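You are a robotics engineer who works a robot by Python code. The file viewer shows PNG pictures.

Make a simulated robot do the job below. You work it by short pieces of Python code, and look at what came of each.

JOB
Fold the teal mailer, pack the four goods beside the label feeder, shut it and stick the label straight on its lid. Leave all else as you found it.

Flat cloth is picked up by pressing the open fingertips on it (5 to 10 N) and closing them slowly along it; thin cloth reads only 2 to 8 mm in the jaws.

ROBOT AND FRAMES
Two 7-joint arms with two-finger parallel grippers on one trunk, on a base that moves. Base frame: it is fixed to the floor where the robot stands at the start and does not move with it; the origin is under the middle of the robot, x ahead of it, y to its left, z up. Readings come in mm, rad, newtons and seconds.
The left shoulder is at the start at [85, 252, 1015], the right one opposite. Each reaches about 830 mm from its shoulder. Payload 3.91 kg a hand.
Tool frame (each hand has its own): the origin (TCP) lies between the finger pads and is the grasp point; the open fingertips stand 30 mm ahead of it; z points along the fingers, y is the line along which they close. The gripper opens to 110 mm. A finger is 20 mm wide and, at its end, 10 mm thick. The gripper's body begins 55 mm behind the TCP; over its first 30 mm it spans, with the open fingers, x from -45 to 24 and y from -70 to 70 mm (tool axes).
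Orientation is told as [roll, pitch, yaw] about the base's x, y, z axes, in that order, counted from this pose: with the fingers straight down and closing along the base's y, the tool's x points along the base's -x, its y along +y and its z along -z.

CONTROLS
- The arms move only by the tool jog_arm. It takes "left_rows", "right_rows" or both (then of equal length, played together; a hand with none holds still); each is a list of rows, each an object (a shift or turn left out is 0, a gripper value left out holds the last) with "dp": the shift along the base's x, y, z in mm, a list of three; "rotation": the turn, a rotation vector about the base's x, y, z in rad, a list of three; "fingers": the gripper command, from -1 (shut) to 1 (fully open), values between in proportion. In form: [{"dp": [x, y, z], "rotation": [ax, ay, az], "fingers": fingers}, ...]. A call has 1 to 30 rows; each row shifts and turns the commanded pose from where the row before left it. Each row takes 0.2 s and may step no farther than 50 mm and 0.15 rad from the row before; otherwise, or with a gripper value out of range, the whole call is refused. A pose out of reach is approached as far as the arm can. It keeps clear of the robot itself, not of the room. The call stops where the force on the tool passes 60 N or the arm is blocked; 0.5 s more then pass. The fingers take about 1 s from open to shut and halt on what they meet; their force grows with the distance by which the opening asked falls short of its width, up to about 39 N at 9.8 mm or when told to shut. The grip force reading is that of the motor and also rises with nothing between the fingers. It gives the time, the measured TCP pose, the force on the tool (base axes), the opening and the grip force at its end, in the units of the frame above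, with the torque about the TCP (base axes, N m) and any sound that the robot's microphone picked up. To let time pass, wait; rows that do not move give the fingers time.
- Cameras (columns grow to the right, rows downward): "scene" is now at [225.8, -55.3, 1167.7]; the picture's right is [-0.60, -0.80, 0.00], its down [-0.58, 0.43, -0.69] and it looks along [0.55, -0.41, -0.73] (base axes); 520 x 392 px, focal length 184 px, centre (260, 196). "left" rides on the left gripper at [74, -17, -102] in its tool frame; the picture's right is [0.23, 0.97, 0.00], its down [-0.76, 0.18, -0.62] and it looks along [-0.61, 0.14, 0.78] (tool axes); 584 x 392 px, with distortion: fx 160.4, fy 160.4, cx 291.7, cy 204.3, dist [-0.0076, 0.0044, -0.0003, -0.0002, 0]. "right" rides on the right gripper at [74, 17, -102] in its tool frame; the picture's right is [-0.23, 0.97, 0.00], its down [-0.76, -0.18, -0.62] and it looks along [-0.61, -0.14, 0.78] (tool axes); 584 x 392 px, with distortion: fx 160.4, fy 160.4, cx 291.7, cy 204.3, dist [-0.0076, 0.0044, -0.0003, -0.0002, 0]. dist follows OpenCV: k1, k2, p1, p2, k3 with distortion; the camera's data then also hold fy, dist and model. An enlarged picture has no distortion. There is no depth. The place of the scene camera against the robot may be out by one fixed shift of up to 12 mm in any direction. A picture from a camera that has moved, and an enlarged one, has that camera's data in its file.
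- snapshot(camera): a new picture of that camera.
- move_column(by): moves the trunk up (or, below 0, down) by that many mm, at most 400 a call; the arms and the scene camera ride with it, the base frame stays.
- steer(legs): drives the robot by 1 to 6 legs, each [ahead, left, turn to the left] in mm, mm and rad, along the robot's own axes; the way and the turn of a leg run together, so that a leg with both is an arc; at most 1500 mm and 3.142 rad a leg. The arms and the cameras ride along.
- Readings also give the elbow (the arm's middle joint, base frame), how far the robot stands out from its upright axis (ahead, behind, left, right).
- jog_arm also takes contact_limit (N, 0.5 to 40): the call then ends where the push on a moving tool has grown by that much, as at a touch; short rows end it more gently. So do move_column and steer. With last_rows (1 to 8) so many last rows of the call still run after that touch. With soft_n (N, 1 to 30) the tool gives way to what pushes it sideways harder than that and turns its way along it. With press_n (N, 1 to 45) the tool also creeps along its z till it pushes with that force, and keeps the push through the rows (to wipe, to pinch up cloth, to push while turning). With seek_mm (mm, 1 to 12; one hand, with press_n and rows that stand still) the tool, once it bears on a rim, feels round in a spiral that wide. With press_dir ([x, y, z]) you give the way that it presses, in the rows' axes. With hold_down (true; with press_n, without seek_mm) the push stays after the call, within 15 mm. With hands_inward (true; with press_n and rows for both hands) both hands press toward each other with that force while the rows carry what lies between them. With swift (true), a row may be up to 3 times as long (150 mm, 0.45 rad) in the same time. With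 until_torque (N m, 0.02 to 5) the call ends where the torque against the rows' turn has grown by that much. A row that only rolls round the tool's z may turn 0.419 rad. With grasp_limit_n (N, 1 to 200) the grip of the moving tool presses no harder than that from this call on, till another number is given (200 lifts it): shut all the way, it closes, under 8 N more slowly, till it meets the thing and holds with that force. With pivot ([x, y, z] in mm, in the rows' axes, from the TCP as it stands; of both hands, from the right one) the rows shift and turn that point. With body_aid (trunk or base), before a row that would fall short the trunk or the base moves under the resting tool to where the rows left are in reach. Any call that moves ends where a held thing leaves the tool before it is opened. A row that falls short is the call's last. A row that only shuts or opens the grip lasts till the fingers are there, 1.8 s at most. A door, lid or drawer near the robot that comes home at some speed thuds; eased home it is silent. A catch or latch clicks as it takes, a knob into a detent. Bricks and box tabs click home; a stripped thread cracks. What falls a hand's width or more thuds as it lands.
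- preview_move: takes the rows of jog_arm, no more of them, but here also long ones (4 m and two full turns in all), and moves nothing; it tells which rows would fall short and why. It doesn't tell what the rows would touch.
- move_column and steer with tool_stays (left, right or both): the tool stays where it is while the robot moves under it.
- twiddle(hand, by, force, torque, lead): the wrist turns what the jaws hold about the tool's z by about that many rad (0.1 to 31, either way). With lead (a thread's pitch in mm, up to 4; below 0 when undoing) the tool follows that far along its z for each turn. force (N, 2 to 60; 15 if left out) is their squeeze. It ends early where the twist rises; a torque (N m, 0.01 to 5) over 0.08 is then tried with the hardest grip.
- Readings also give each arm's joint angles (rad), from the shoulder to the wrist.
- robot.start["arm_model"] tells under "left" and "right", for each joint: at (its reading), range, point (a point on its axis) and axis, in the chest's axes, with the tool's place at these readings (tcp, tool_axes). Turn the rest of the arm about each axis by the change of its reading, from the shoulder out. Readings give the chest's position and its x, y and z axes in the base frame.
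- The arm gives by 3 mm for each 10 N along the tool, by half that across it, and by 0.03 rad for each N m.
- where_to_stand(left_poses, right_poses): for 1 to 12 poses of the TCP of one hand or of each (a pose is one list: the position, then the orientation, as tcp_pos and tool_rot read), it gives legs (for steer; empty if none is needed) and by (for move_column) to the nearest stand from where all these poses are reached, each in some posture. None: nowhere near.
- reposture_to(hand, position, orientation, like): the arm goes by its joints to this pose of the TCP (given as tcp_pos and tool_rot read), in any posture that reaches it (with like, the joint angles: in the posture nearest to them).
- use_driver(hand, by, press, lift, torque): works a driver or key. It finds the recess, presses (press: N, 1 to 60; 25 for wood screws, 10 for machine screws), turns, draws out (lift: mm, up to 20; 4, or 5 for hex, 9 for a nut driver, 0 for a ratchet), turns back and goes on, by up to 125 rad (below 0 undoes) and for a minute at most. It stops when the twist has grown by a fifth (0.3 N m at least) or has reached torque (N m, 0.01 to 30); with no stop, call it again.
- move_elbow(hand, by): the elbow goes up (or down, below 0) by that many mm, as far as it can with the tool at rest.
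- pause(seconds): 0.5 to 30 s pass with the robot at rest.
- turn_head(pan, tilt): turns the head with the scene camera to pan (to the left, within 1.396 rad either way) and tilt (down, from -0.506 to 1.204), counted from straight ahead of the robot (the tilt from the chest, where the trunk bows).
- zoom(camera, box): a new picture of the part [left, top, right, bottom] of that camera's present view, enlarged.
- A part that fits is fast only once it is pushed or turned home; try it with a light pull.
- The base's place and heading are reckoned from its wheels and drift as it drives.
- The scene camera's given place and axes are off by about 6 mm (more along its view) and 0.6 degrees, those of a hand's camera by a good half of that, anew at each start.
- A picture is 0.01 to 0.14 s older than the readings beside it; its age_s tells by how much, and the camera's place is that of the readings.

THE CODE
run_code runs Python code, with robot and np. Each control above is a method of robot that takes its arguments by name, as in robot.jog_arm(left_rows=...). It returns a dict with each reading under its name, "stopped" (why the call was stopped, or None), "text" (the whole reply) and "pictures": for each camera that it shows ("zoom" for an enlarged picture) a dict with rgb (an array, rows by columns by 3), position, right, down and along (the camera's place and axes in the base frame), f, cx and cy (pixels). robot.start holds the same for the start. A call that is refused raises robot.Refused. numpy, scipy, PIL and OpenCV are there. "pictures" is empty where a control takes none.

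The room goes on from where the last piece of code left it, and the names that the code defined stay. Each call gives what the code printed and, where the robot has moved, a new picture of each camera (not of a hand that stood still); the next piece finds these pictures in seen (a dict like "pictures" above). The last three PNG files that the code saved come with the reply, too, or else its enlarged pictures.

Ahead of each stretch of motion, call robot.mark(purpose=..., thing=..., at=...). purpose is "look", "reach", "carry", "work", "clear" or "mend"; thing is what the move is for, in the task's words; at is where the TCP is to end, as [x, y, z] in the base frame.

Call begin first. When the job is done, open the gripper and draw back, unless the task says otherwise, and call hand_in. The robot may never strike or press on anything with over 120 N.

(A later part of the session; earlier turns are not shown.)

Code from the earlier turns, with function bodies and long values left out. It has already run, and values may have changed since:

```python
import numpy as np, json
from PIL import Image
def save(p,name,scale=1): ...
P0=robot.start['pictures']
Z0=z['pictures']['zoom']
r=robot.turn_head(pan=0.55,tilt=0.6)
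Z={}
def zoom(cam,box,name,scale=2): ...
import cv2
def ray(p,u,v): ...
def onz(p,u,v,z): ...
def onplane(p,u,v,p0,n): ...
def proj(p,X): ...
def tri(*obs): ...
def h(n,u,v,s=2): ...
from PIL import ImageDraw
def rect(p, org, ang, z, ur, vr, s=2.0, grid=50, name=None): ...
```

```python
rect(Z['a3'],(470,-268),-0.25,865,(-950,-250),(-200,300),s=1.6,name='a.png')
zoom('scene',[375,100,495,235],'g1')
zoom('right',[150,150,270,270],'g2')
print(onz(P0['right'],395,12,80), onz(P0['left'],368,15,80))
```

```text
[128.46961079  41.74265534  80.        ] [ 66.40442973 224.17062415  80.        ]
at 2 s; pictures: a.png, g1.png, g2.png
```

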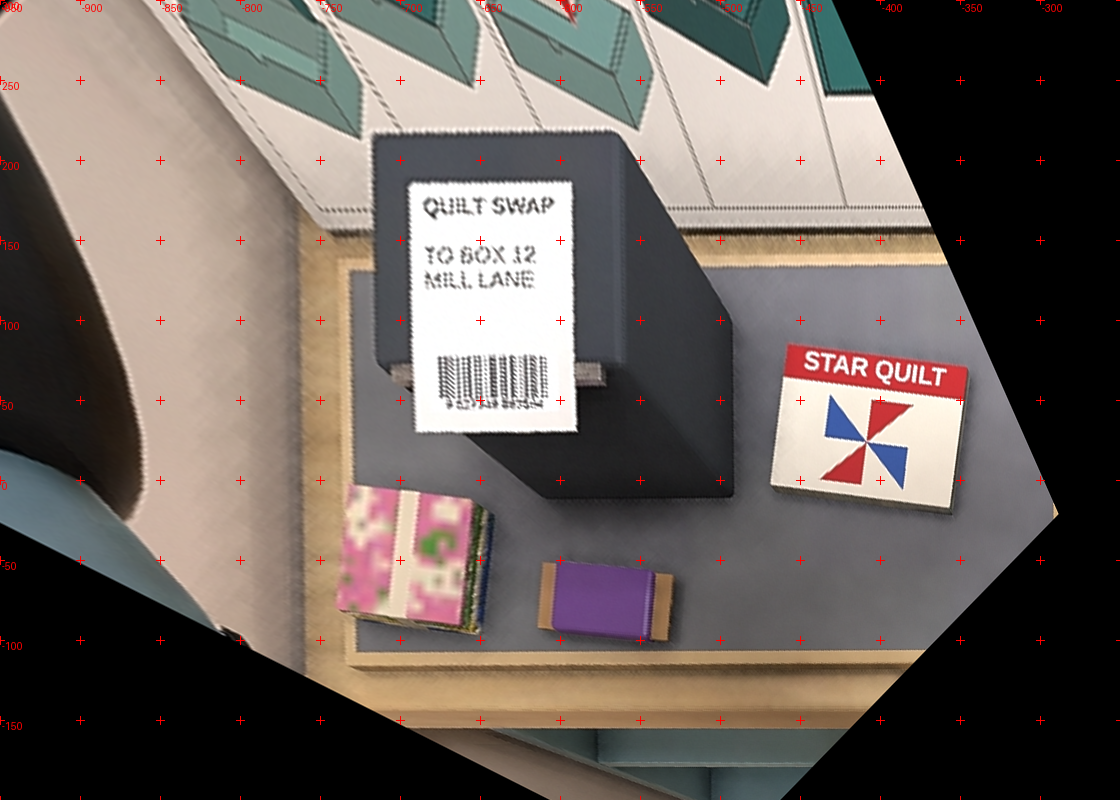

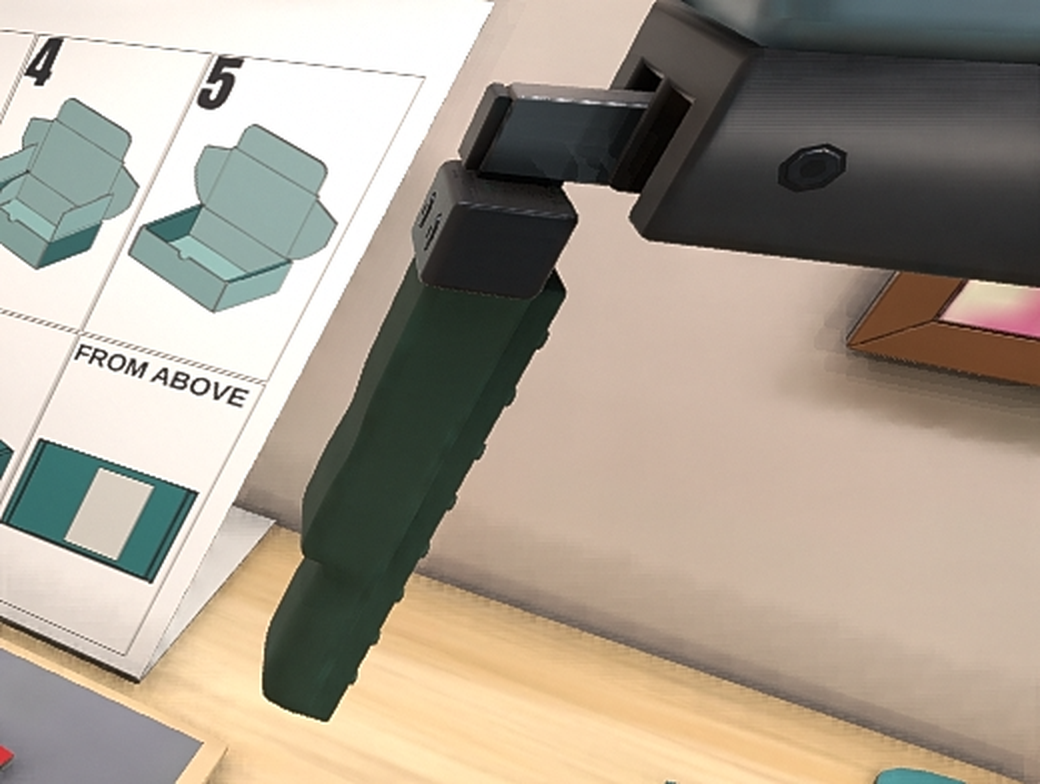

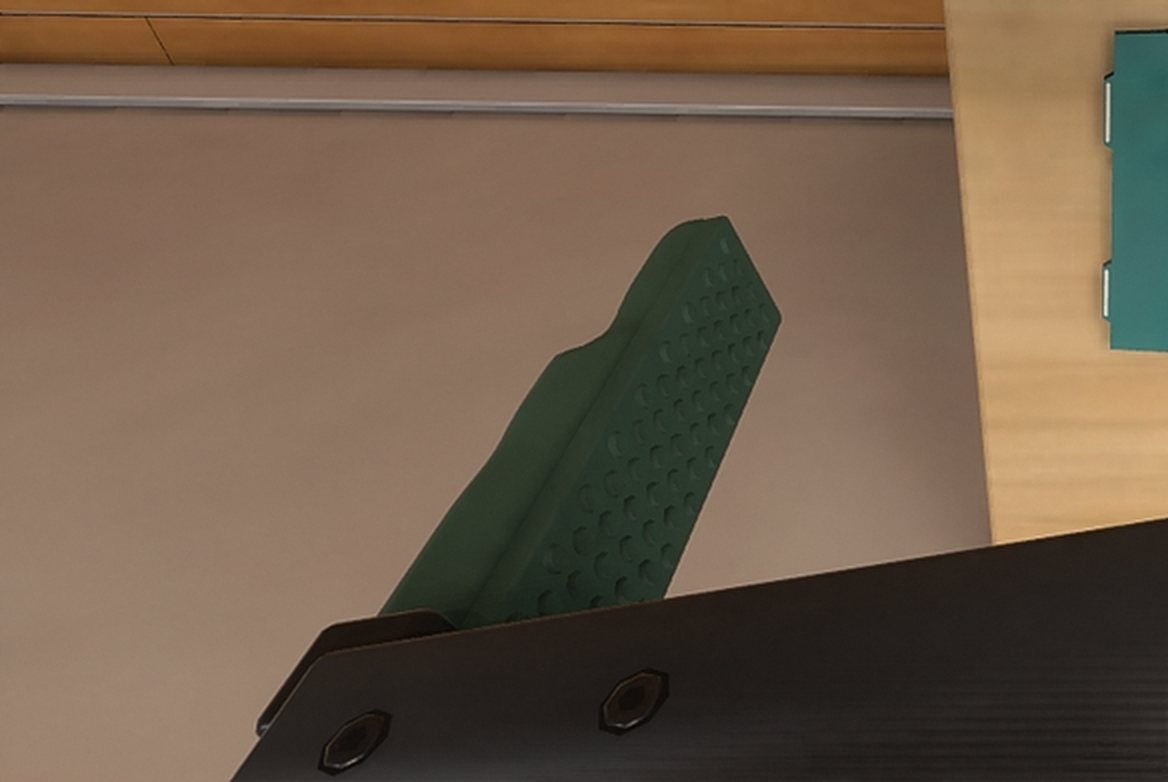

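```python
from scipy.spatial.transform import Rotation as Rot
R0=np.diag([-1.,1,-1])
def rpy2R(a): return Rot.from_euler('xyz',a).as_matrix()@R0
def R2rpy(R): return Rot.from_matrix(R@R0).as_euler('xyz')
S=dict(r)
def upd(r):
    for k,v in r.items():
        if k not in('pictures','text'): S[k]=v
    return r
def brief(r,hands=('left','right')):
    print('t',r.get('time_s'),'stopped:',r.get('stopped'))
    for hd in hands:
        print(' ',hd,r[hd+'_tcp_pos'],r[hd+'_tool_rot'],'F',r[hd+'_force'],'w',r[hd+'_width'],'g',r[hd+'_grip_force'],'q',r[hd+'_joint angles'])
robot.mark(purpose='reach',thing='teal mailer',at=[429,-44,1233])
r=upd(robot.move_column(by=150))
print(r['text'])
```

```text
time_s: 4.2
left_tcp_pos: [429.5, -44.5, 1232.0]
left_tool_rot: [-0.001, 0.0, 0.003]
left_force: [0.2, -0.1, -0.4]
left_ft_torque: [-0.02, -0.01, 0.02]
left_width: 110.1
left_grip_force: 0.0
left_joint angles: [2.334, 0.003, -1.19, 1.321, 1.838, -2.007, 1.445]
left_elbow: [365.3, 224.3, 1286.9]
right_tcp_pos: [312.5, -468.4, 1206.0]
right_tool_rot: [0.0, -0.002, 0.0]
right_force: [0.8, -0.2, 1.0]
right_ft_torque: [0.0, 0.01, 0.02]
right_width: 110.1
right_grip_force: 0.1
right_joint angles: [0.822, 2.042, 0.01, 1.96, 2.152, -1.782, 0.36]
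right_elbow: [24.9, -548.0, 1314.9]
trunk travel left (down, up): [-425.0, 89.0]
robot x, y, heading: [-1.7, 0.4, 0.003]
stands out: [479.0, 280.0, 316.0, 625.0]
chest position: [39.0, 0.8, 1171.4]
chest axes: [[0.9128, 0.0, -0.4085], [0.0, 1.0, 0.0], [0.4085, 0.0, 0.9128]]
head pan, tilt: [0.55, 0.6]
at 4 s; pictures: scene, right, left
```

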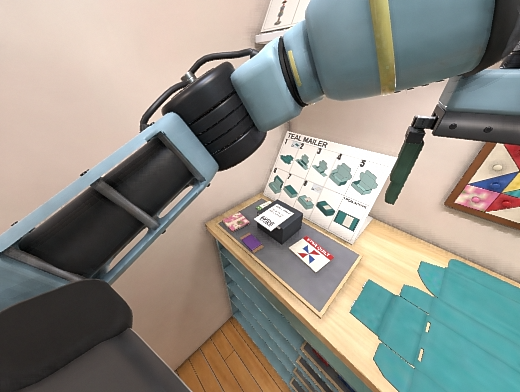

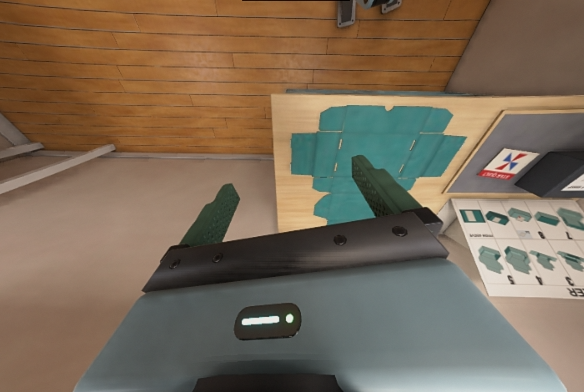

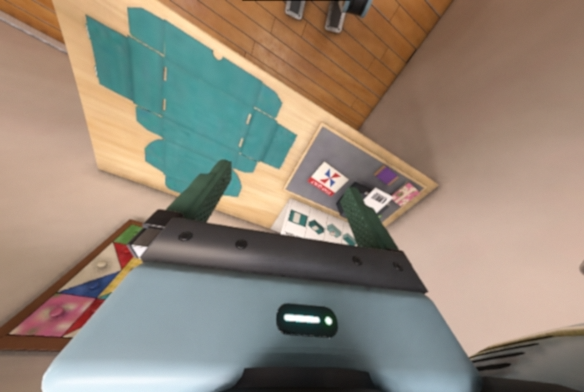

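```python
P2=dict(seen)
zoom('scene',[215,185,305,255],'c1')
zoom('scene',[270,130,350,190],'c2')
zoom('right',[285,95,475,230],'c3')
```

```text
at 4 s; pictures: c1.png, c2.png, c3.png
```

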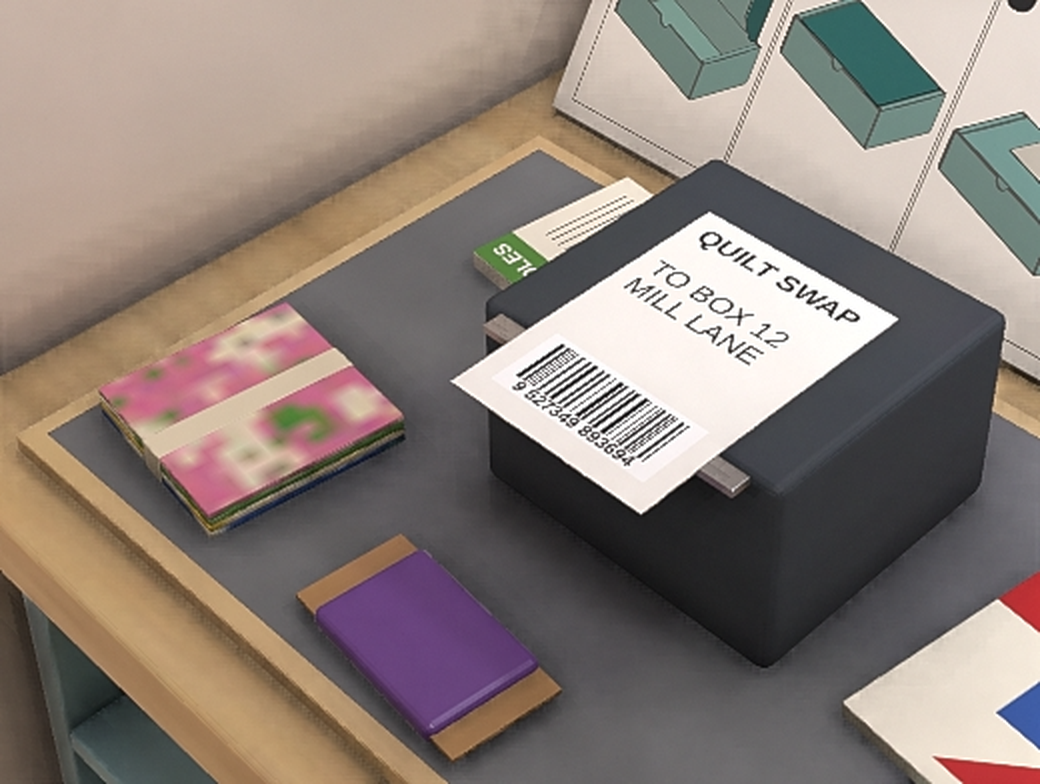

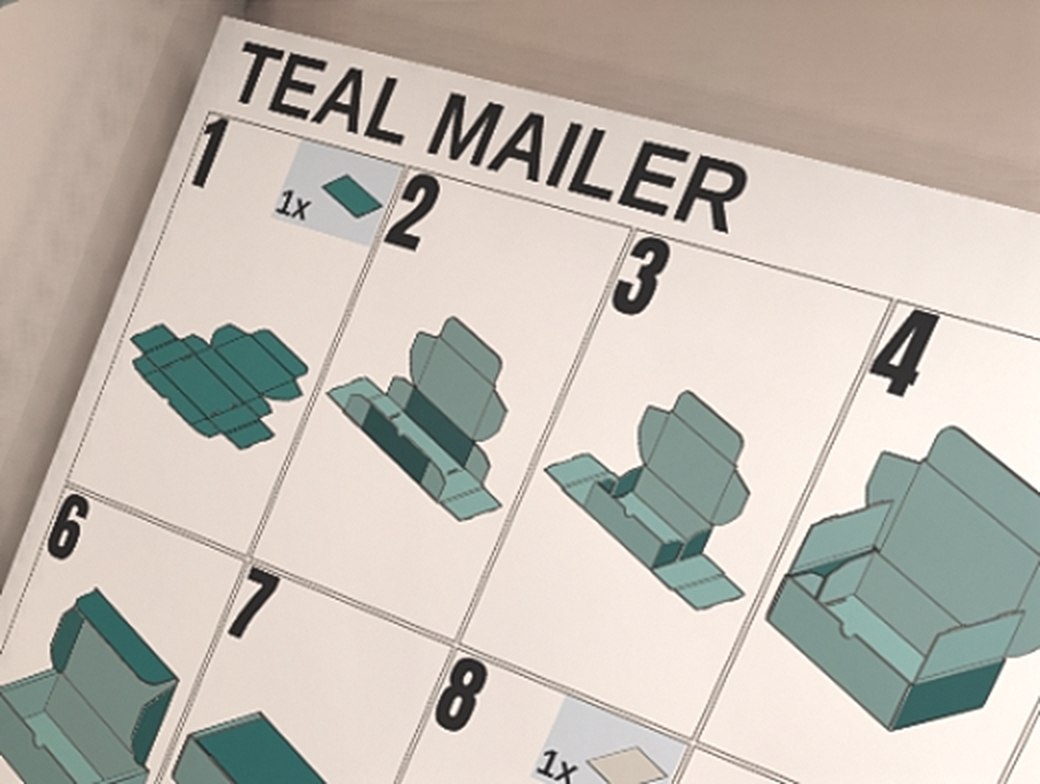

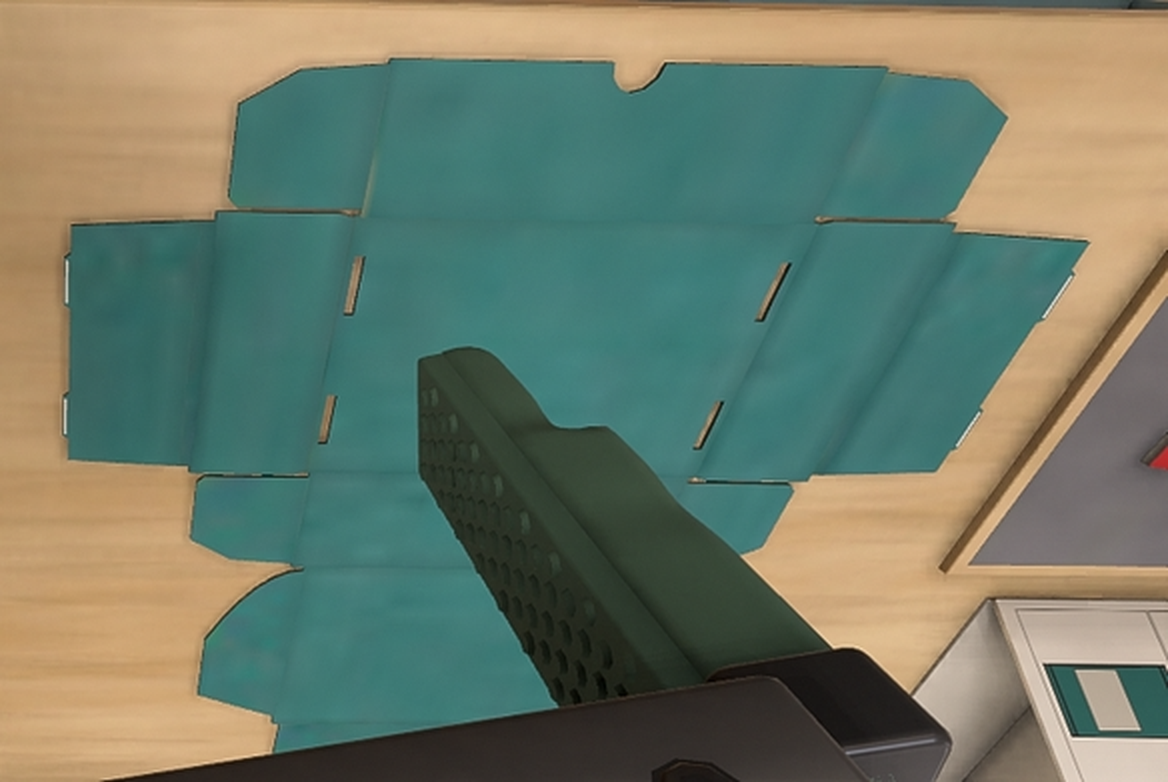

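```python
pairs={'LiF':(('r2',976,400),(1089,241)),'LiB':(('r2',661,720),(936,471)),'FWL':(('r2',710,131),(888,67)),'nL':(('r2',338,125),(667,62)),'nR':(('r2',251,123),(612,61)),
'FWR':(('r1',726,100),(389,58)),'RiF':(('r1',273,318),(71,224)),'RiB':(('r1',271,599),(68,459)),'sLF':(('r2',456,472),(773,291)),'sLB':(('r2',324,658),(708,425)),'sRB':(('r1',608,554),(327,419))}
for k,(a,b) in pairs.items(): print(k,tri(h(*a),h('c3',*b)))
AM=robot.start['arm_model']
def fk(hand,q,chest=None,full=False):
    m=AM[hand]; R=np.eye(3); t=np.zeros(3); pts=[];axs=[]
    for i in range(7):
        p=np.array(m['point'][i]);a=np.array(m['axis'][i]);a=a/np.linalg.norm(a)
        pts.append(R@p+t);axs.append(R@a)
        Ri=Rot.from_rotvec(a*(q[i]-m['at'][i])).as_matrix()
        t=t+R@(p-Ri@p);R=R@Ri
    tcp=R@np.array(m['tcp'])+t; Rt=R@np.array(m['tool_axes']).T
    cp,cR=chest if chest is not None else (np.array(S['chest position']),np.array(S['chest axes']).T)
    if full: return cR@tcp+cp,cR@Rt,np.array(pts)@cR.T+cp,np.array(axs)@cR.T
    return cR@tcp+cp,cR@Rt
for hd in('left','right'):
    p,R=fk(hd,S[hd+'_joint angles']); print(p.round(1),R2rpy(R).round(3),S[hd+'_tcp_pos'])
```

```text
LiF (array([471. , -18.4, 856. ]), [0.5, 0.5])
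LiB (array([588.2, -46.3, 855.4]), [0.6, 0.6])
FWL (array([ 373.2, -130. ,  854.9]), [0.7, 0.7])
nL (array([ 351.2, -219.1,  851.8]), [0.4, 0.4])
nR (array([ 344.5, -243.4,  855.7]), [0.5, 0.5])
FWR (array([ 323.2, -332.6,  850.5]), [0.4, 0.4])
RiF (array([ 358. , -478.9,  847.9]), [0.2, 0.2])
RiB (array([ 475.3, -507.7,  851.3]), [0.2, 0.2])
sLF (array([ 463.2, -155.2,  854.4]), [0.4, 0.4])
sLB (array([ 531.2, -172.3,  854.4]), [0.6, 0.6])
sRB (array([ 483.1, -368.6,  852.3]), [0.1, 0.1])
[ 430.4  -43.4 1232.6] [-0.001  0.001  0.   ] [429.5, -44.5, 1232.0]
[ 312.8 -467.3 1205. ] [-0.001 -0.001 -0.003] [312.5, -468.4, 1206.0]
at 4 s; pictures: none, as the robot has not moved
```

```python
zoom('right',[300,0,440,90],'d1')
zoom('left',[250,0,400,90],'d2')
print(onz(P2['right'],346,24,20),onz(P2['right'],392,12,20),onz(P2['left'],296,17,20),onz(P2['left'],335,30,20))
print(tri((P2['right'],346,24),(P0['right'],353,19)))
ang=-0.25
ev=np.array([np.cos(ang),np.sin(ang),0]); eu=np.array([np.sin(ang),-np.cos(ang),0]); ew=np.array([0,0,1.])
C=np.array([473.,-263.,851.])
def B(u,v,w=0): return C+u*eu+v*ev+w*ew
def toB(X): d=np.asarray(X)-C; return np.stack([d@eu,d@ev,d@ew],-1)
def ori(yaw=0,lu=0,lv=0):
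    # yaw (deg) from the box's frame; the hand's top leans by lu toward +u and by lv toward +v
    R=Rot.from_rotvec(ew*(ang+np.radians(yaw))).as_matrix()@R0
    return Rot.from_rotvec(-eu*np.radians(lv)).as_matrix()@Rot.from_rotvec(ev*np.radians(lu)).as_matrix()@R
def pose6(p,R): return [float(x) for x in list(p)+list(R2rpy(R))]
print(ori(0,20,0)[:,2]@eu, ori(0,0,20)[:,2]@ev)
rp=[pose6(B(50,-75,30),ori(90,0,-3)),pose6(B(112,200,30),ori(90,0,3)),pose6(B(112,-50,205),ori(90)),pose6(B(190,0,30),ori(0,3)),pose6(B(80,0,150),ori(0))]
lp=[pose6(B(-50,0,25),ori(0,-30)),pose6(B(-190,0,30),ori(0,-3)),pose6(B(-80,0,150),ori(0))]
print(robot.where_to_stand(left_poses=lp,right_poses=rp))
```

```text
[  93.31401908 -113.79687857   20.        ] [106.80547249 121.14357714  20.        ] [103.12691796 -98.32621795  20.        ] [ 99.86930084 126.85525114  20.        ]
(array([  66.2,  -47.2, -232.7]), [1.6, 1.6])
-0.3420201433256686 -0.3420201433256686
{'stopped': None, 'text': 'legs: [[75.0, -75.0, 0.0]]\nby: 0.0', 'legs': [[75.0, -75.0, 0.0]], 'by': 0.0, 'pictures': {}}
at 4 s; pictures: scene, d1.png, d2.png
```

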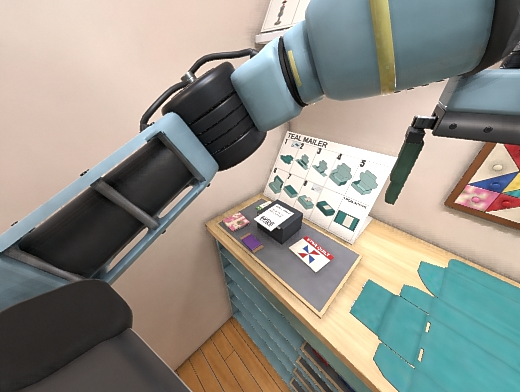

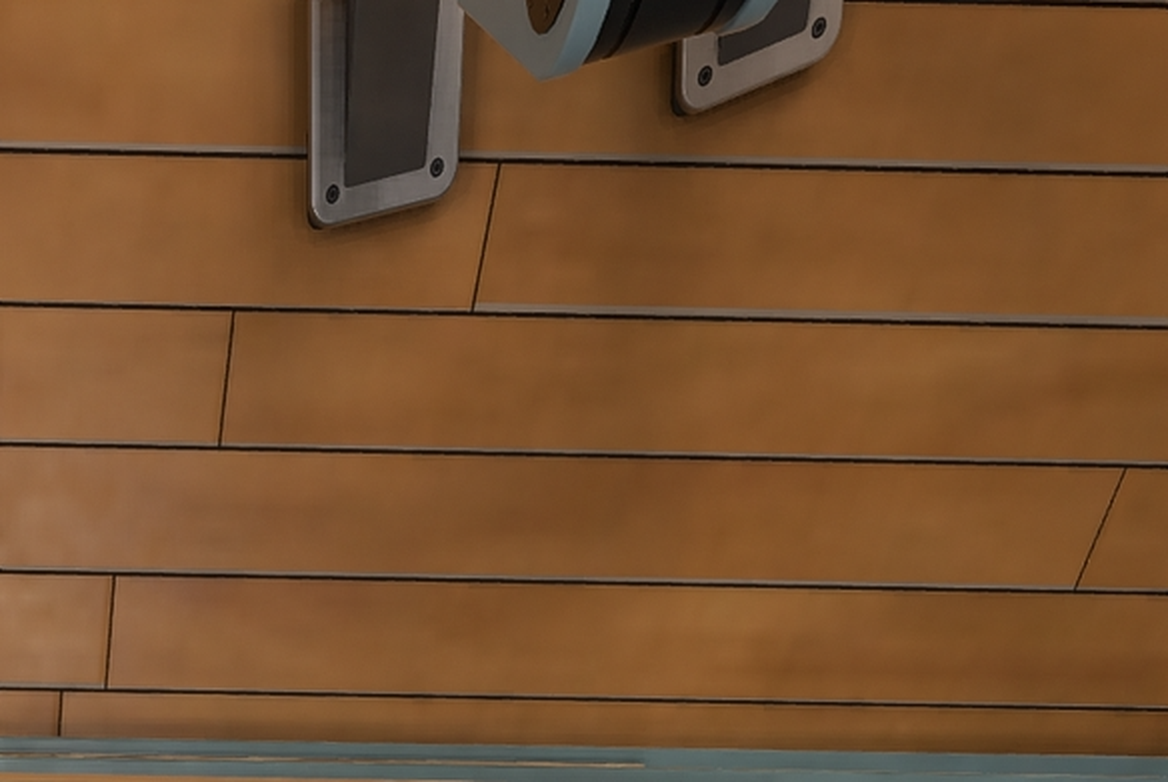

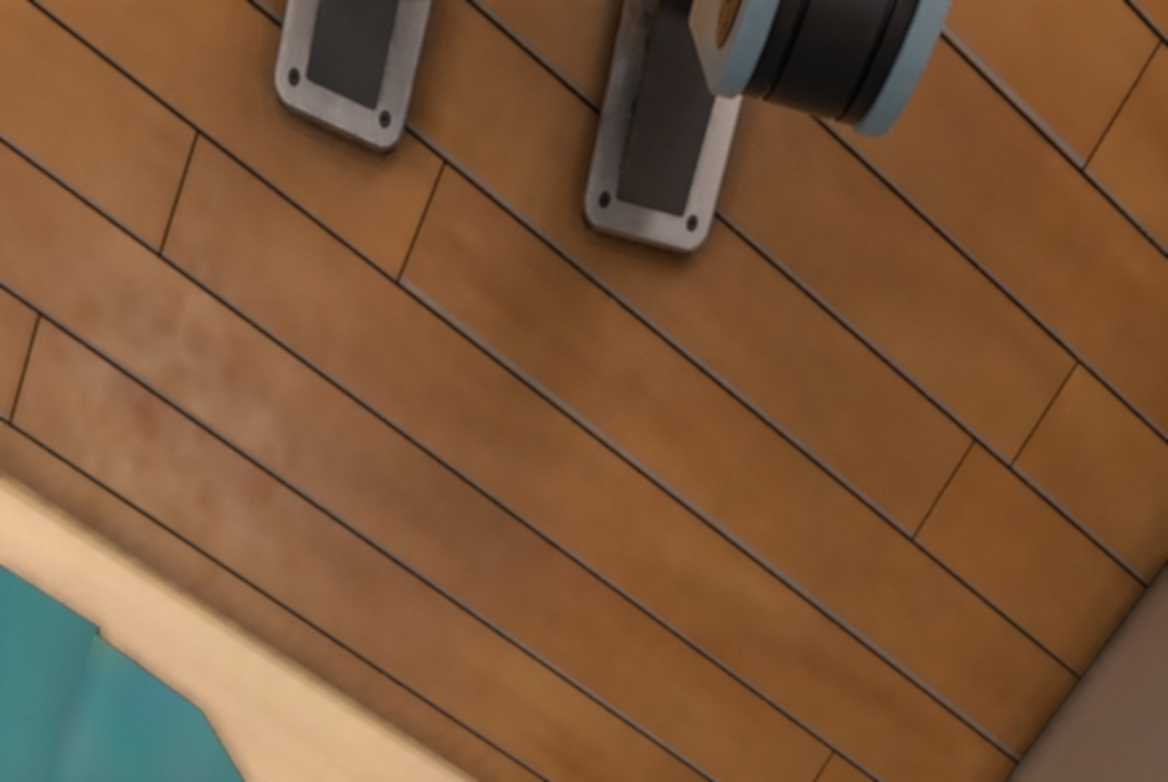

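```python
from scipy.optimize import least_squares
LO=np.array(AM['left']['range'])[:,0];HI=np.array(AM['left']['range'])[:,1]
def ik(hand,p,R,q0,chest=None,wq=0.02):
    q0=np.clip(np.array(q0,float),LO+1e-3,HI-1e-3)
    def f(q):
        pp,RR=fk(hand,q,chest)
        m=(q-(LO+HI)/2)/((HI-LO)/2)
        return np.r_[(pp-p)/10,Rot.from_matrix(RR@R.T).as_rotvec()*20,wq*(q-q0),0.1*m**5]
    s=least_squares(f,q0,bounds=(LO,HI))
    return s.x,float(np.linalg.norm(s.fun[:3])*10),float(np.linalg.norm(s.fun[3:6])/20)
def chest_at(u,d):
    Rz=Rot.from_rotvec(ew*ang).as_matrix()
    o=B(u,-d);o[2]=0
    return o+Rz@np.array([40.7,0,1171.4]),Rz@np.array([[0.9128, 0.0, -0.4085], [0.0, 1.0, 0.0], [0.4085, 0.0, 0.9128]]).T
tests=[('right',B(50,-75,30),ori(90,0,-3)),('right',B(50,10,75),ori(90,0,-3)),('right',B(112,200,30),ori(90,0,3)),('right',B(112,-50,205),ori(90)),('right',B(170,70,55),ori(90,40)),('right',B(190,0,30),ori(0,3)),('right',B(80,0,150),ori(0)),('right',B(80,0,40),ori(0)),
('left',B(-50,0,25),ori(0,-30)),('left',B(-190,0,30),ori(0,-3)),('left',B(-170,70,55),ori(-90,-40)),('left',B(-80,0,150),ori(0))]
for d in (440,470):
    print(d)
    for hd,p,R in tests:
        q,e,er=ik(hd,p,R,[1.0,0.8,0,1.2,1.5,-1.0,0.3],chest_at(0,d)) 
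        _,_,pts,_=fk(hd,q,chest_at(0,d),True)
        print(hd,toB(p).round(),q.round(2),round(e,1),round(er,3),'elbow',toB(pts[3]).round())
```

```text
440
right [ 50. -75.  30.] [ 1.85  0.4  -1.73  2.1   1.29 -1.47  0.16] 0.0 0.0 elbow [355. -67. 261.]
right [50. 10. 75.] [ 1.95  0.39 -1.67  1.85  1.45 -1.47 -0.1 ] 0.0 0.0 elbow [351. -62. 296.]
right [112. 200.  30.] [ 1.81  0.15 -1.51  0.79  1.45 -1.51 -0.93] 0.0 0.0 elbow [271. -52. 255.]
right [112. -50. 205.] [ 2.27  0.6  -1.61  2.11  1.83 -1.56 -0.07] 0.0 0.0 elbow [ 416. -101.  391.]
right [170.  70.  55.] [ 1.24  0.76 -0.83  1.71  1.6  -1.32 -0.89] 0.0 0.0 elbow [ 466. -181.  151.]
right [190.  -0.  30.] [ 1.7   0.82 -1.5   2.01  1.35 -1.47  1.19] 0.0 0.0 elbow [ 474. -141.  242.]
right [ 80.  -0. 150.] [ 2.14  0.48 -1.66  1.91  1.69 -1.51  1.42] 0.0 0.0 elbow [379. -75. 355.]
right [80. -0. 40.] [ 1.85  0.47 -1.65  1.88  1.4  -1.47  1.42] 0.0 0.0 elbow [377. -75. 265.]
left [-50.  -0.  25.] [ 1.29  0.57 -1.09  1.93  1.25 -1.33  1.15] 0.0 0.0 elbow [-410. -148.  133.]
left [-190.    0.   30.] [ 1.7   0.81 -1.5   2.01  1.35 -1.47  1.19] 0.0 0.0 elbow [-474. -141.  242.]
left [-170.   70.   55.] [ 1.24  0.76 -0.83  1.71  1.6  -1.32 -0.89] 0.0 0.0 elbow [-466. -181.  152.]
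left [-80.   0. 150.] [ 2.14  0.48 -1.66  1.91  1.69 -1.51  1.42] 0.0 0.0 elbow [-379.  -75.  356.]
470
right [ 50. -75.  30.] [ 1.84  0.4  -1.7   2.01  1.31 -1.46  0.06] 0.0 0.0 elbow [356. -98. 260.]
right [50. 10. 75.] [ 1.94  0.37 -1.65  1.73  1.46 -1.47 -0.2 ] 0.0 0.0 elbow [344. -90. 294.]
right [112. 200.  30.] [ 1.81 -0.12 -1.25  0.22  1.21 -1.52 -1.24] 0.3 0.001 elbow [184. -88. 262.]
right [112. -50. 205.] [ 2.27  0.58 -1.63  2.    1.82 -1.56 -0.16] 0.0 0.0 elbow [ 411. -127.  390.]
right [170.  70.  55.] [ 1.3   0.7  -0.86  1.57  1.62 -1.34 -0.95] 0.0 0.0 elbow [ 450. -191.  157.]
right [190.  -0.  30.] [ 1.71  0.77 -1.5   1.89  1.37 -1.47  1.11] 0.0 0.0 elbow [ 462. -161.  243.]
right [ 80.  -0. 150.] [ 2.13  0.45 -1.66  1.8   1.69 -1.51  1.33] 0.0 0.0 elbow [ 371. -102.  354.]
right [80. -0. 40.] [ 1.84  0.45 -1.63  1.77  1.42 -1.47  1.33] 0.0 0.0 elbow [ 369. -102.  264.]
left [-50.  -0.  25.] [ 1.33  0.54 -1.08  1.81  1.29 -1.32  1.07] 0.0 0.0 elbow [-400. -167.  139.]
left [-190.    0.   30.] [ 1.71  0.77 -1.5   1.89  1.37 -1.47  1.11] 0.0 0.0 elbow [-462. -161.  243.]
left [-170.   70.   55.] [ 1.3   0.7  -0.86  1.57  1.62 -1.34 -0.95] 0.0 0.0 elbow [-450. -191.  157.]
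left [-80.   0. 150.] [ 2.13  0.45 -1.66  1.79  1.69 -1.51  1.33] 0.0 0.0 elbow [-371. -102.  354.]
at 4 s; pictures: none, as the robot has not moved
```

```python
robot.mark(purpose='reach',thing='teal mailer',at=[453,-303,1232])
r=upd(robot.steer(legs=[[67,-147.5,-0.253]])); brief(r); print(r['robot x, y, heading'])
r=upd(robot.turn_head(pan=0.0,tilt=1.0)); print(r['text'])
```

```text
t 6.5 stopped: None
  left [452.3, -303.9, 1232.9] [-0.001, -0.003, -0.248] F [1.2, 0.5, 0.9] w 110.1 g 0.0 q [2.334, 0.002, -1.19, 1.321, 1.836, -2.005, 1.447]
  right [232.7, -685.8, 1206.4] [0.001, -0.004, -0.252] F [-0.4, -0.4, -0.3] w 110.1 g 0.2 q [0.824, 2.042, 0.01, 1.958, 2.154, -1.784, 0.358]
[46.5, -156.5, -0.252]
time_s: 7.9
left_tcp_pos: [452.4, -303.7, 1233.0]
left_tool_rot: [-0.001, -0.003, -0.25]
left_force: [-0.8, 0.4, 0.0]
left_ft_torque: [0.02, -0.02, 0.02]
left_width: 110.1
left_grip_force: 0.0
left_joint angles: [2.334, 0.002, -1.19, 1.321, 1.836, -2.007, 1.447]
left_elbow: [457.2, -29.1, 1287.8]
right_tcp_pos: [232.8, -685.6, 1206.7]
right_tool_rot: [0.001, -0.004, -0.252]
right_force: [0.4, 0.0, -0.4]
right_ft_torque: [0.05, -0.01, -0.01]
right_width: 110.1
right_grip_force: 0.0
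right_joint angles: [0.824, 2.042, 0.01, 1.958, 2.154, -1.784, 0.358]
right_elbow: [-63.8, -693.3, 1317.8]
trunk travel left (down, up): [-425.0, 90.0]
robot x, y, heading: [46.6, -156.6, -0.252]
stands out: [478.0, 280.0, 316.0, 625.0]
chest position: [85.2, -165.7, 1172.1]
chest axes: [[0.884, -0.2274, -0.4084], [0.2491, 0.9685, 0.0], [0.3955, -0.1017, 0.9128]]
head pan, tilt: [-0.002, 1.0]
at 8 s; pictures: scene, right, left
```

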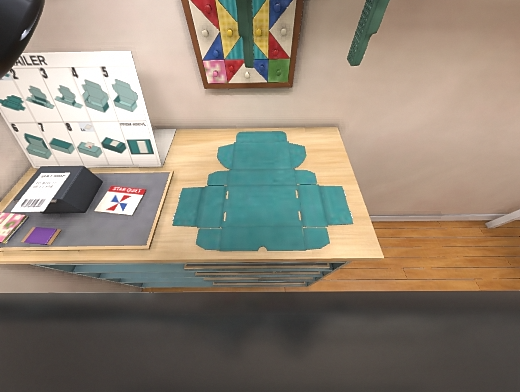

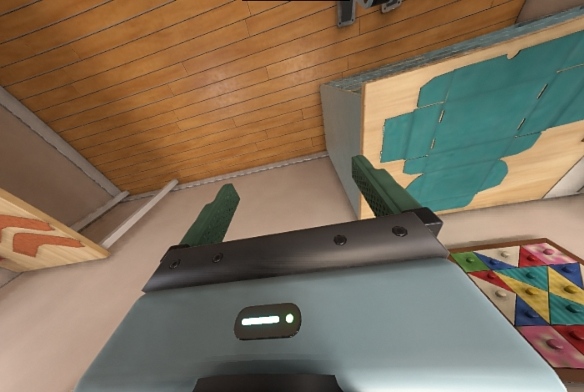

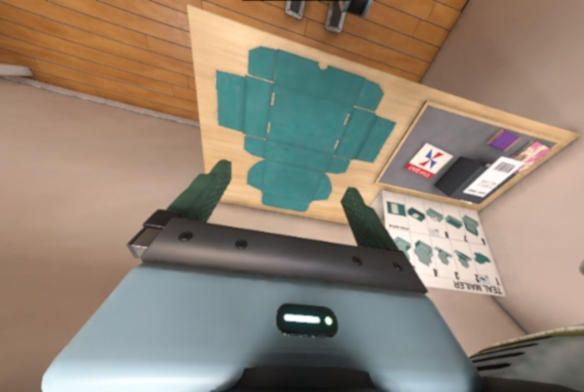

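```python
P3=dict(seen)
zoom('scene',[165,120,361,262],'e1')
zoom('right',[375,20,584,215],'e2')
zoom('left',[205,35,405,220],'e3')
def rectB(p,w,ur,vr,s=2,grid=50,name=None): return rect(p,C[:2],ang,C[2]+w,ur,vr,s,grid,name)
rectB(Z['e1'],3,(-280,300),(-170,350),name='a.png')
rectB(Z['e2'],3,(-280,300),(-170,350),name='b.png')
rectB(Z['e3'],3,(-280,300),(-170,350),name='c.png')
```

```text
at 8 s; pictures: a.png, b.png, c.png
```

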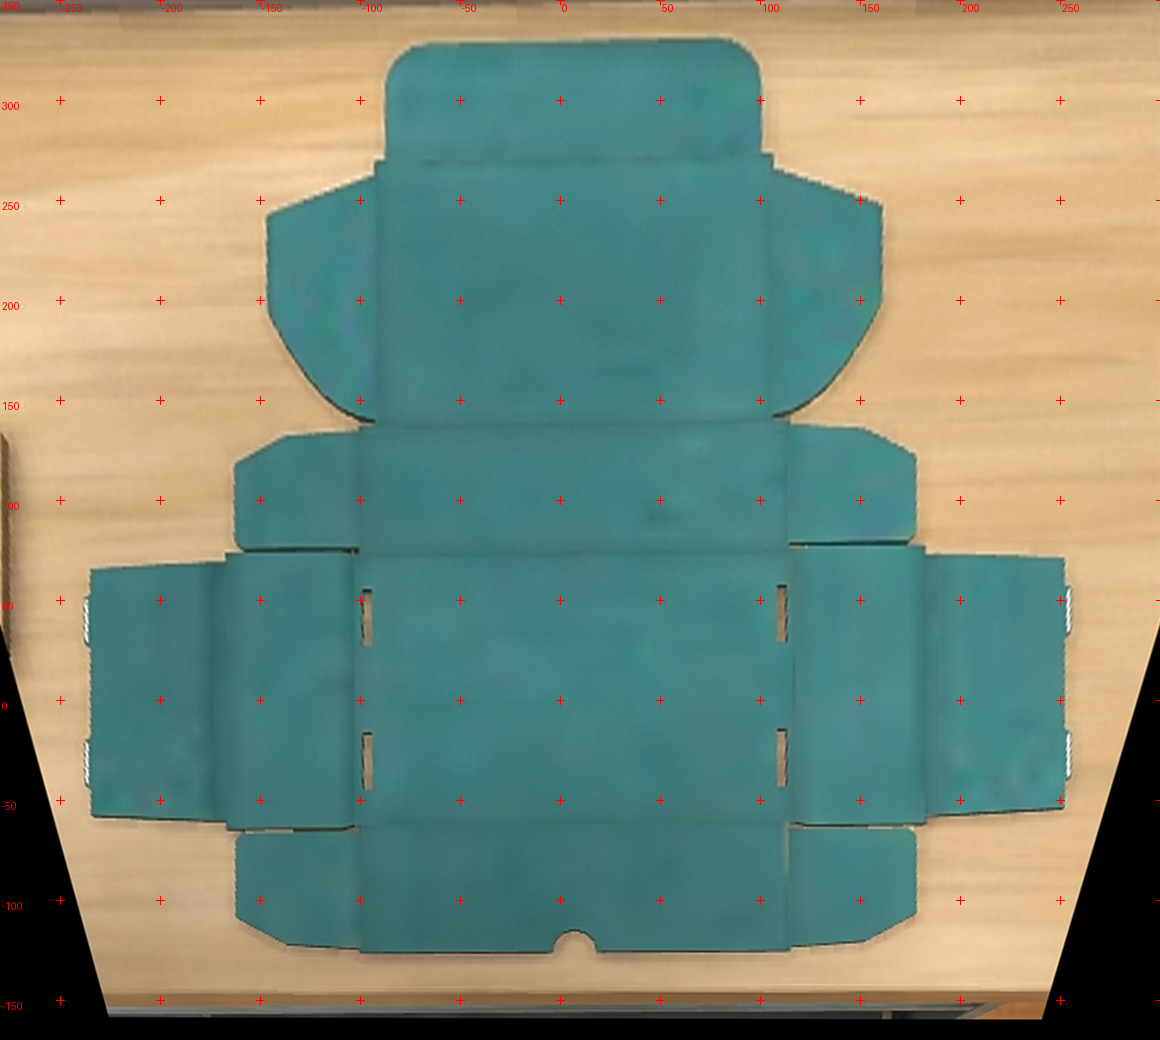

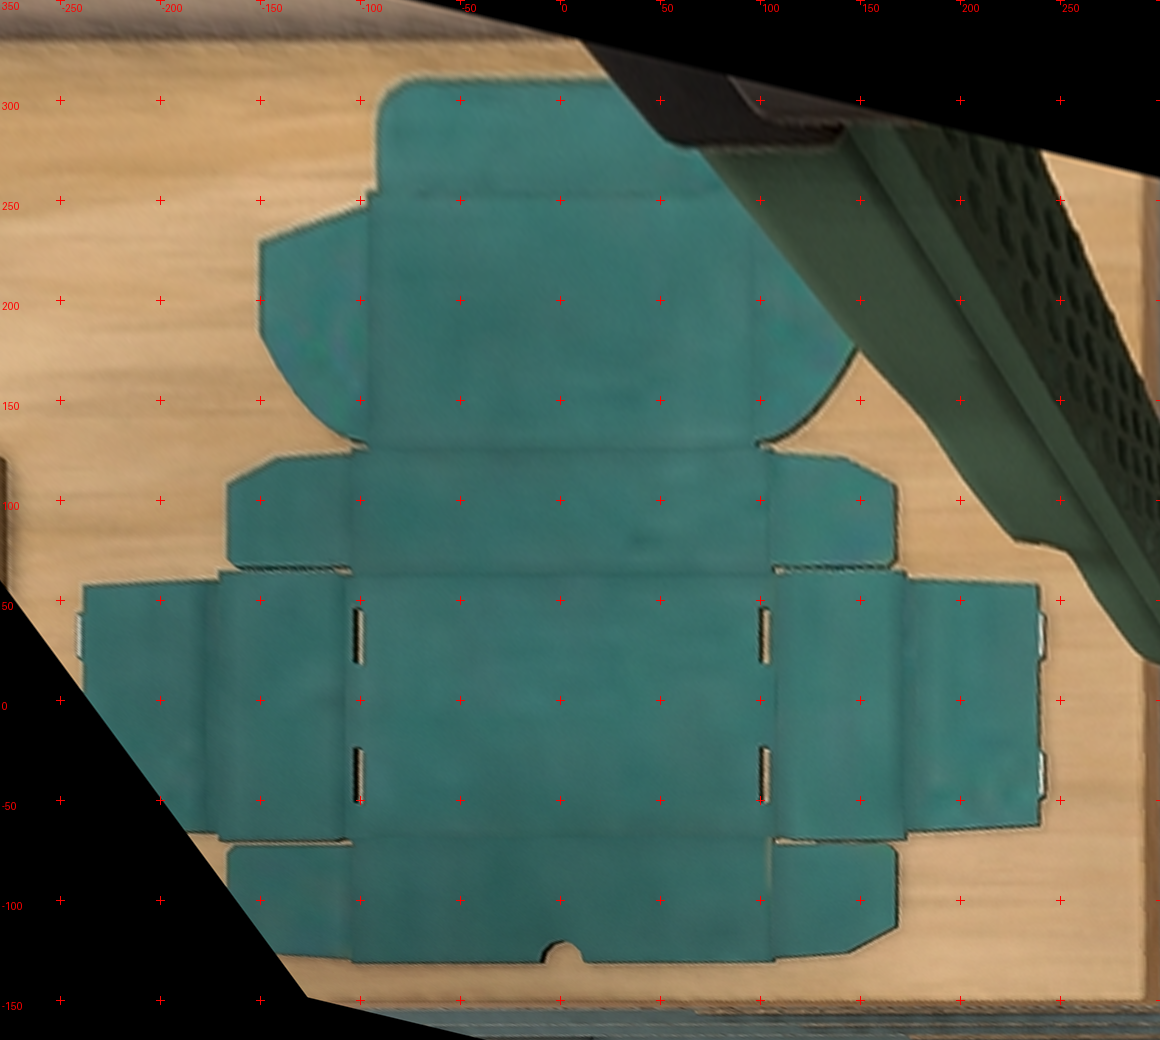

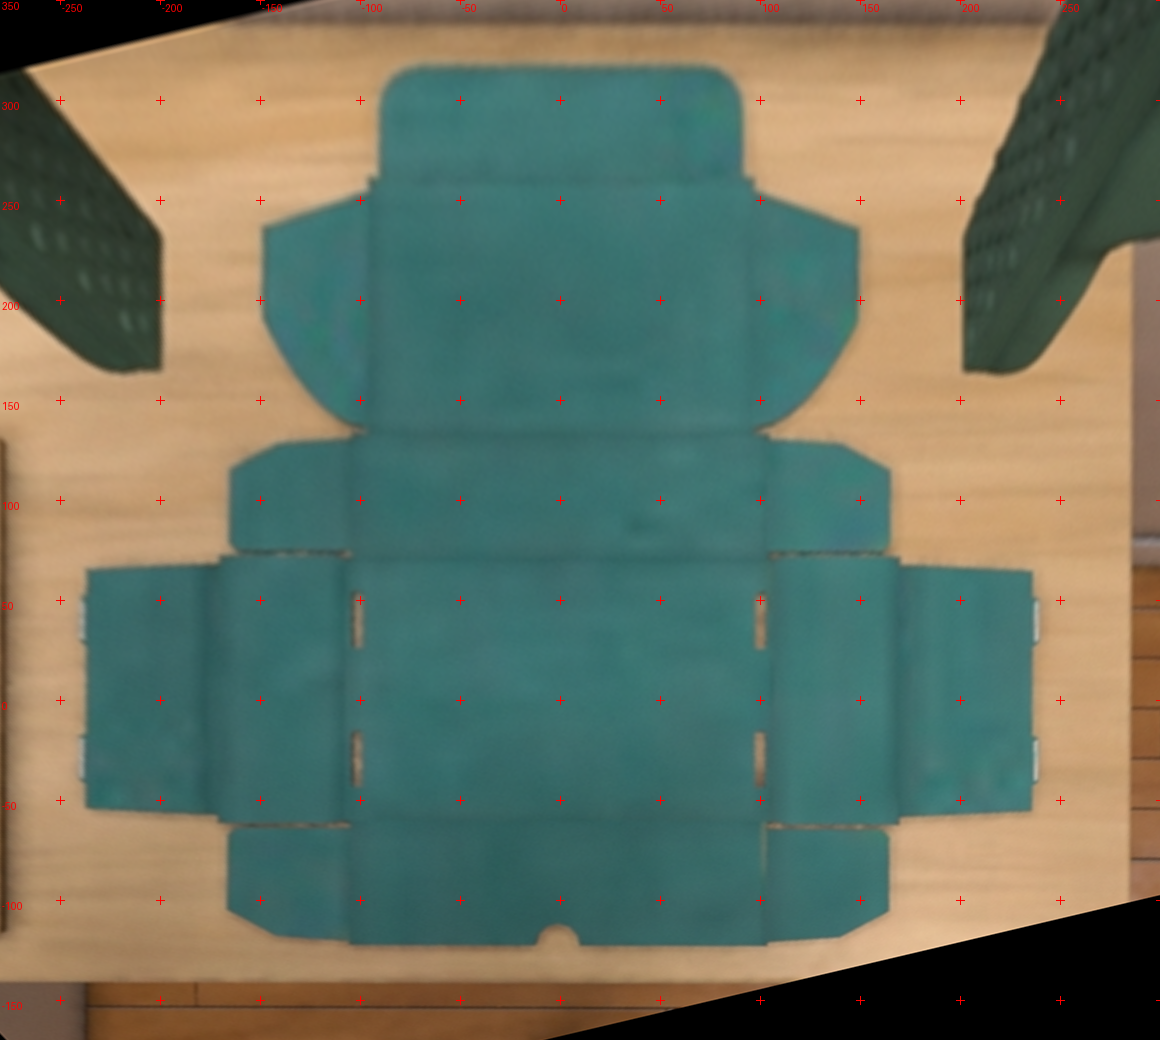

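```python
C=B(0,2,0)
from scipy.spatial.transform import Slerp
def cur(hd): return np.array(S[hd+'_tcp_pos'],float),rpy2R(S[hd+'_tool_rot'])
def fw(w): return float(np.clip(w/55-1,-1,1))
def tcp_from(pt,R,off): return np.asarray(pt)-R@np.asarray(off,float)
def interp(a,b,t):
    p=a[0]+(b[0]-a[0])*t
    R=Rot.from_rotvec(Rot.from_matrix(b[1]@a[1].T).as_rotvec()*t).as_matrix()@a[1]
    return p,R
def nrows(a,b,step=40,rs=0.12):
    return max(1,int(np.ceil(max(np.linalg.norm(b[0]-a[0])/step,Rot.from_matrix(b[1]@a[1].T).magnitude()/rs)-1e-6)))
def dense(start,keys,step=40,rs=0.12,ns=None):
    # keys: (p,R,width or None)
    out=[];a=start
    for i,k in enumerate(keys):
        n=ns[i] if ns else nrows(a,k,step,rs)
        for j in range(1,n+1):
            p,R=interp(a,k,j/n); out.append((p,R,k[2] if len(k)>2 else None))
        a=k
    return out
def torows(start,poses):
    rows=[];a=start
    for p,R,w in poses:
        row={'dp':[float(x) for x in p-a[0]],'rotation':[float(x) for x in Rot.from_matrix(R@a[1].T).as_rotvec()]}
        if w is not None: row['fingers']=fw(w)
        rows.append(row);a=(p,R)
    return rows
def mk(left=None,right=None,step=40,rs=0.12,starts={}):
    ks={k:v for k,v in(('left',left),('right',right)) if v}
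    st={k:starts.get(k,cur(k)) for k in ks}
    ns=None
    if len(ks)==2:
        assert len(left)==len(right)
        ns=[max(nrows(([st[k]]+ks[k])[i],ks[k][i],step,rs) for k in ks) for i in range(len(left))]
    return {k+'_rows':torows(st[k],dense(st[k],ks[k],step,rs,ns)) for k in ks}
def show(r,hands=('left','right')):
    print('t',r.get('time_s'),'stopped:',r.get('stopped'),{k:v for k,v in r.items() if 'sound' in k or 'heard' in k})
    for hd in hands:
        p,R=cur(hd);F=np.array(r[hd+'_force']);T=np.array(r[hd+'_ft_torque'])
        print(' ',hd,'tcpB',toB(p).round(1),'tipB',toB(p+30*R[:,2]).round(1),'F_uvw',np.array([F@eu,F@ev,F[2]]).round(1),'T',np.array([T@eu,T@ev,T[2]]).round(2),'w',r[hd+'_width'],'g',r[hd+'_grip_force'],'q',np.round(r[hd+'_joint angles'],2))
    extra=[l for l in r['text'].split('\n') if l and l.split(':')[0] not in KNOWN]
    if extra: print('  TEXT:',extra)
KNOWN={l.split(':')[0] for l in r['text'].split('\n')}
LOG=[]
def jog(rows,quiet=False,**kw):
    n=len(next(iter(rows.values())))
    for i in range(0,n,30):
        r=upd(robot.jog_arm(**{k:v[i:i+30] for k,v in rows.items()},**kw)); LOG.append({k:v for k,v in r.items() if k!='pictures'})
        if r['stopped']: break
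    if not quiet: show(r,[k[:-5] for k in rows])
    return r
def prev(rows):
    print({k:len(v) for k,v in rows.items()},robot.preview_move(**{k:v[:30] for k,v in rows.items()})['text'])
def mark(purpose,thing,p): robot.mark(purpose=purpose,thing=thing,at=[float(round(x,1)) for x in p])
RH=ori(0,-20,-10)
pL=tcp_from(B(-35,5,30),RH,[0,0,30])
RF=ori(90,0,-3)
print('tool y in box',RF[:,1]@eu,RF[:,1]@ev)
# near finger pad edge: tool +y points to -v
pR=tcp_from(B(70,-136,25),RF,[0,35,30])
rows=mk(left=[(B(-45,-5,200),ori(0,-12,-6),0),(pL,RH,0)],right=[(B(170,-105,150),ori(65,0,-2),70),(pR,RF,70)])
prev(rows)
```

```text
tool y in box 7.638664543724289e-17 -0.9986295347545737
{'left_rows': 14, 'right_rows': 14} right hand would fall short: row 13, 14 (row 13: joint 1, 2 at its end (1 is at the shoulder); short by 12.0 mm and 0.035 rad; another posture of the arm reaches the last pose; with body_aid the robot looks for a place from which the rows are in reach)
at 8 s; pictures: scene
```

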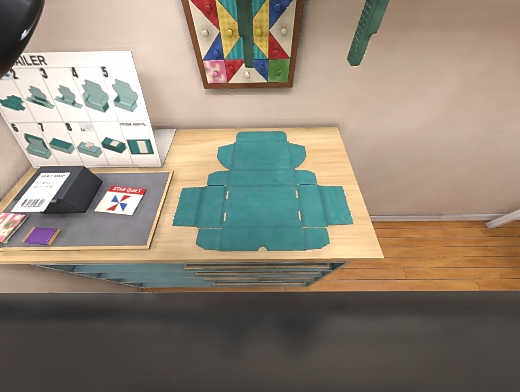

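```python
mark('reach','teal mailer, floor panel',pL)
r=jog(mk(left=[(B(-45,-5,200),ori(0,-12,-6),0),(pL,RH,0)]))
pR1=tcp_from(B(70,-136,65),RF,[0,35,30])
q,e,er=ik('right',pR1,RF,[1.8,0.5,-1.6,2.0,1.3,-1.47,0.16]);print(q.round(2),e,er)
mark('reach','teal mailer, front wall',pR1)
r=upd(robot.reposture_to(hand='right',position=list(map(float,pR1)),orientation=list(map(float,R2rpy(RF))),like=list(map(float,q))));show(r)
```

```text
t 10.2 stopped: None {}
  left tcpB [-43.9   1.1  55.8] tipB [-33.7   6.1  28.1] F_uvw [-0.1  0.4 -0.2] T [-0.    0.01 -0.01] w 0.0 g 30.6 q [ 1.8   0.59 -1.6   2.03  1.23 -1.16  1.46]
  TEXT: ["left joints allow a turn about the tool's z of: [4.538, -2.094]"]
[ 2.1   0.45 -1.76  2.26  1.5  -1.42  0.24] 0.0019874153348232414 8.445492530308601e-06
t 14.3 stopped: None {}
  left tcpB [-43.7   1.   56.1] tipB [-33.4   5.9  28.4] F_uvw [ 0.1  0.1 -0.7] T [-0.02 -0.    0.03] w 0.0 g 30.8 q [ 1.79  0.58 -1.6   2.03  1.23 -1.16  1.46]
  right tcpB [  70.3 -103.1   96.1] tipB [  70.4 -101.5   66.1] F_uvw [0.5 0.2 0.1] T [ 0.01  0.   -0.01] w 110.1 g 0.1 q [ 2.07  0.46 -1.73  2.26  1.49 -1.44  0.23]
at 14 s; pictures: scene, right, left
```

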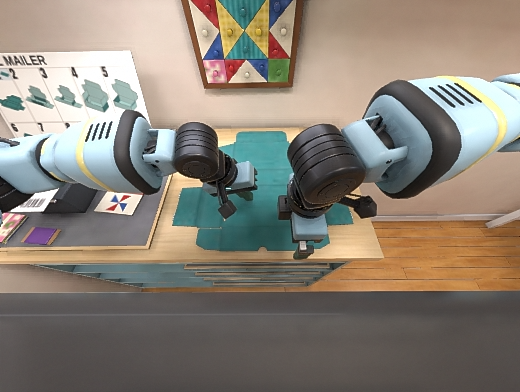

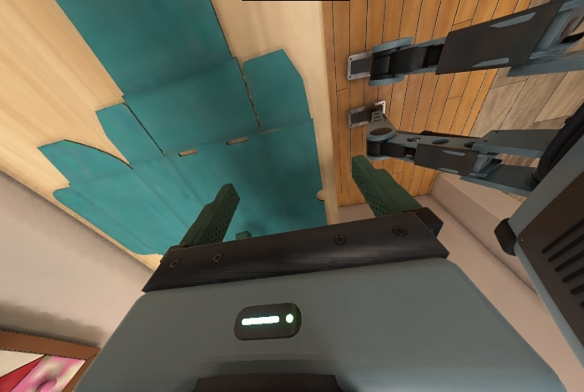

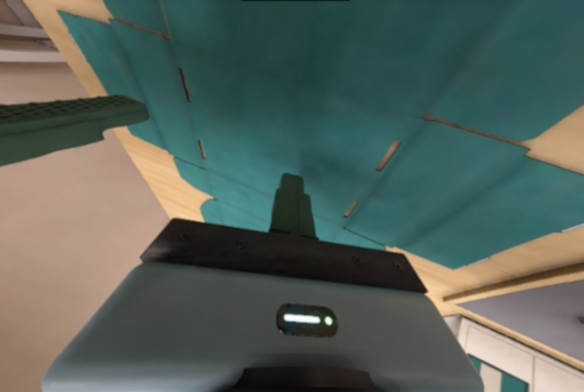

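```python
P4=dict(seen)
rectB(P4['right'],3,(-130,260),(-170,280),s=2.4,name='a.png')
rectB(P4['left'],3,(-260,260),(-170,200),s=2.2,name='b.png')
p,R=cur('left')
mark('work','teal mailer, hold the floor panel down',p-[0,0,22])
r=jog(mk(left=[(p-[0,0,12],R)]))
p,R=cur('left')
r=jog(mk(left=[(p-[0,0,22],R)],step=2.5),contact_limit=3)
```

```text
t 15.1 stopped: None {}
  left tcpB [-44.4   0.2  44.5] tipB [-34.1   5.1  16.8] F_uvw [0.1 0.3 0. ] T [ 0.05 -0.01  0.  ] w 0.0 g 30.4 q [ 1.77  0.58 -1.61  2.02  1.2  -1.14  1.46]
  TEXT: ["left joints allow a turn about the tool's z of: [4.712, -2.269]"]
t 16.9 stopped: stopped in row 7 (left hand): the force on the tool changed by as much as was asked; the commanded pose now lies on the row's line, as far along as the tool got {}
  left tcpB [-43.5  -1.   34. ] tipB [-33.2   3.9   6.3] F_uvw [0.1 0.8 1. ] T [-0.06 -0.04  0.01] w 0.0 g 30.0 q [ 1.75  0.58 -1.62  2.01  1.18 -1.13  1.46]
  TEXT: ["left joints allow a turn about the tool's z of: [4.887, -2.269]", "stopped in row 7 (left hand): the force on the tool changed by as much as was asked; the commanded pose now lies on the row's line, as far along as the tool got"]
at 17 s; pictures: scene, left, a.png, b.png
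```

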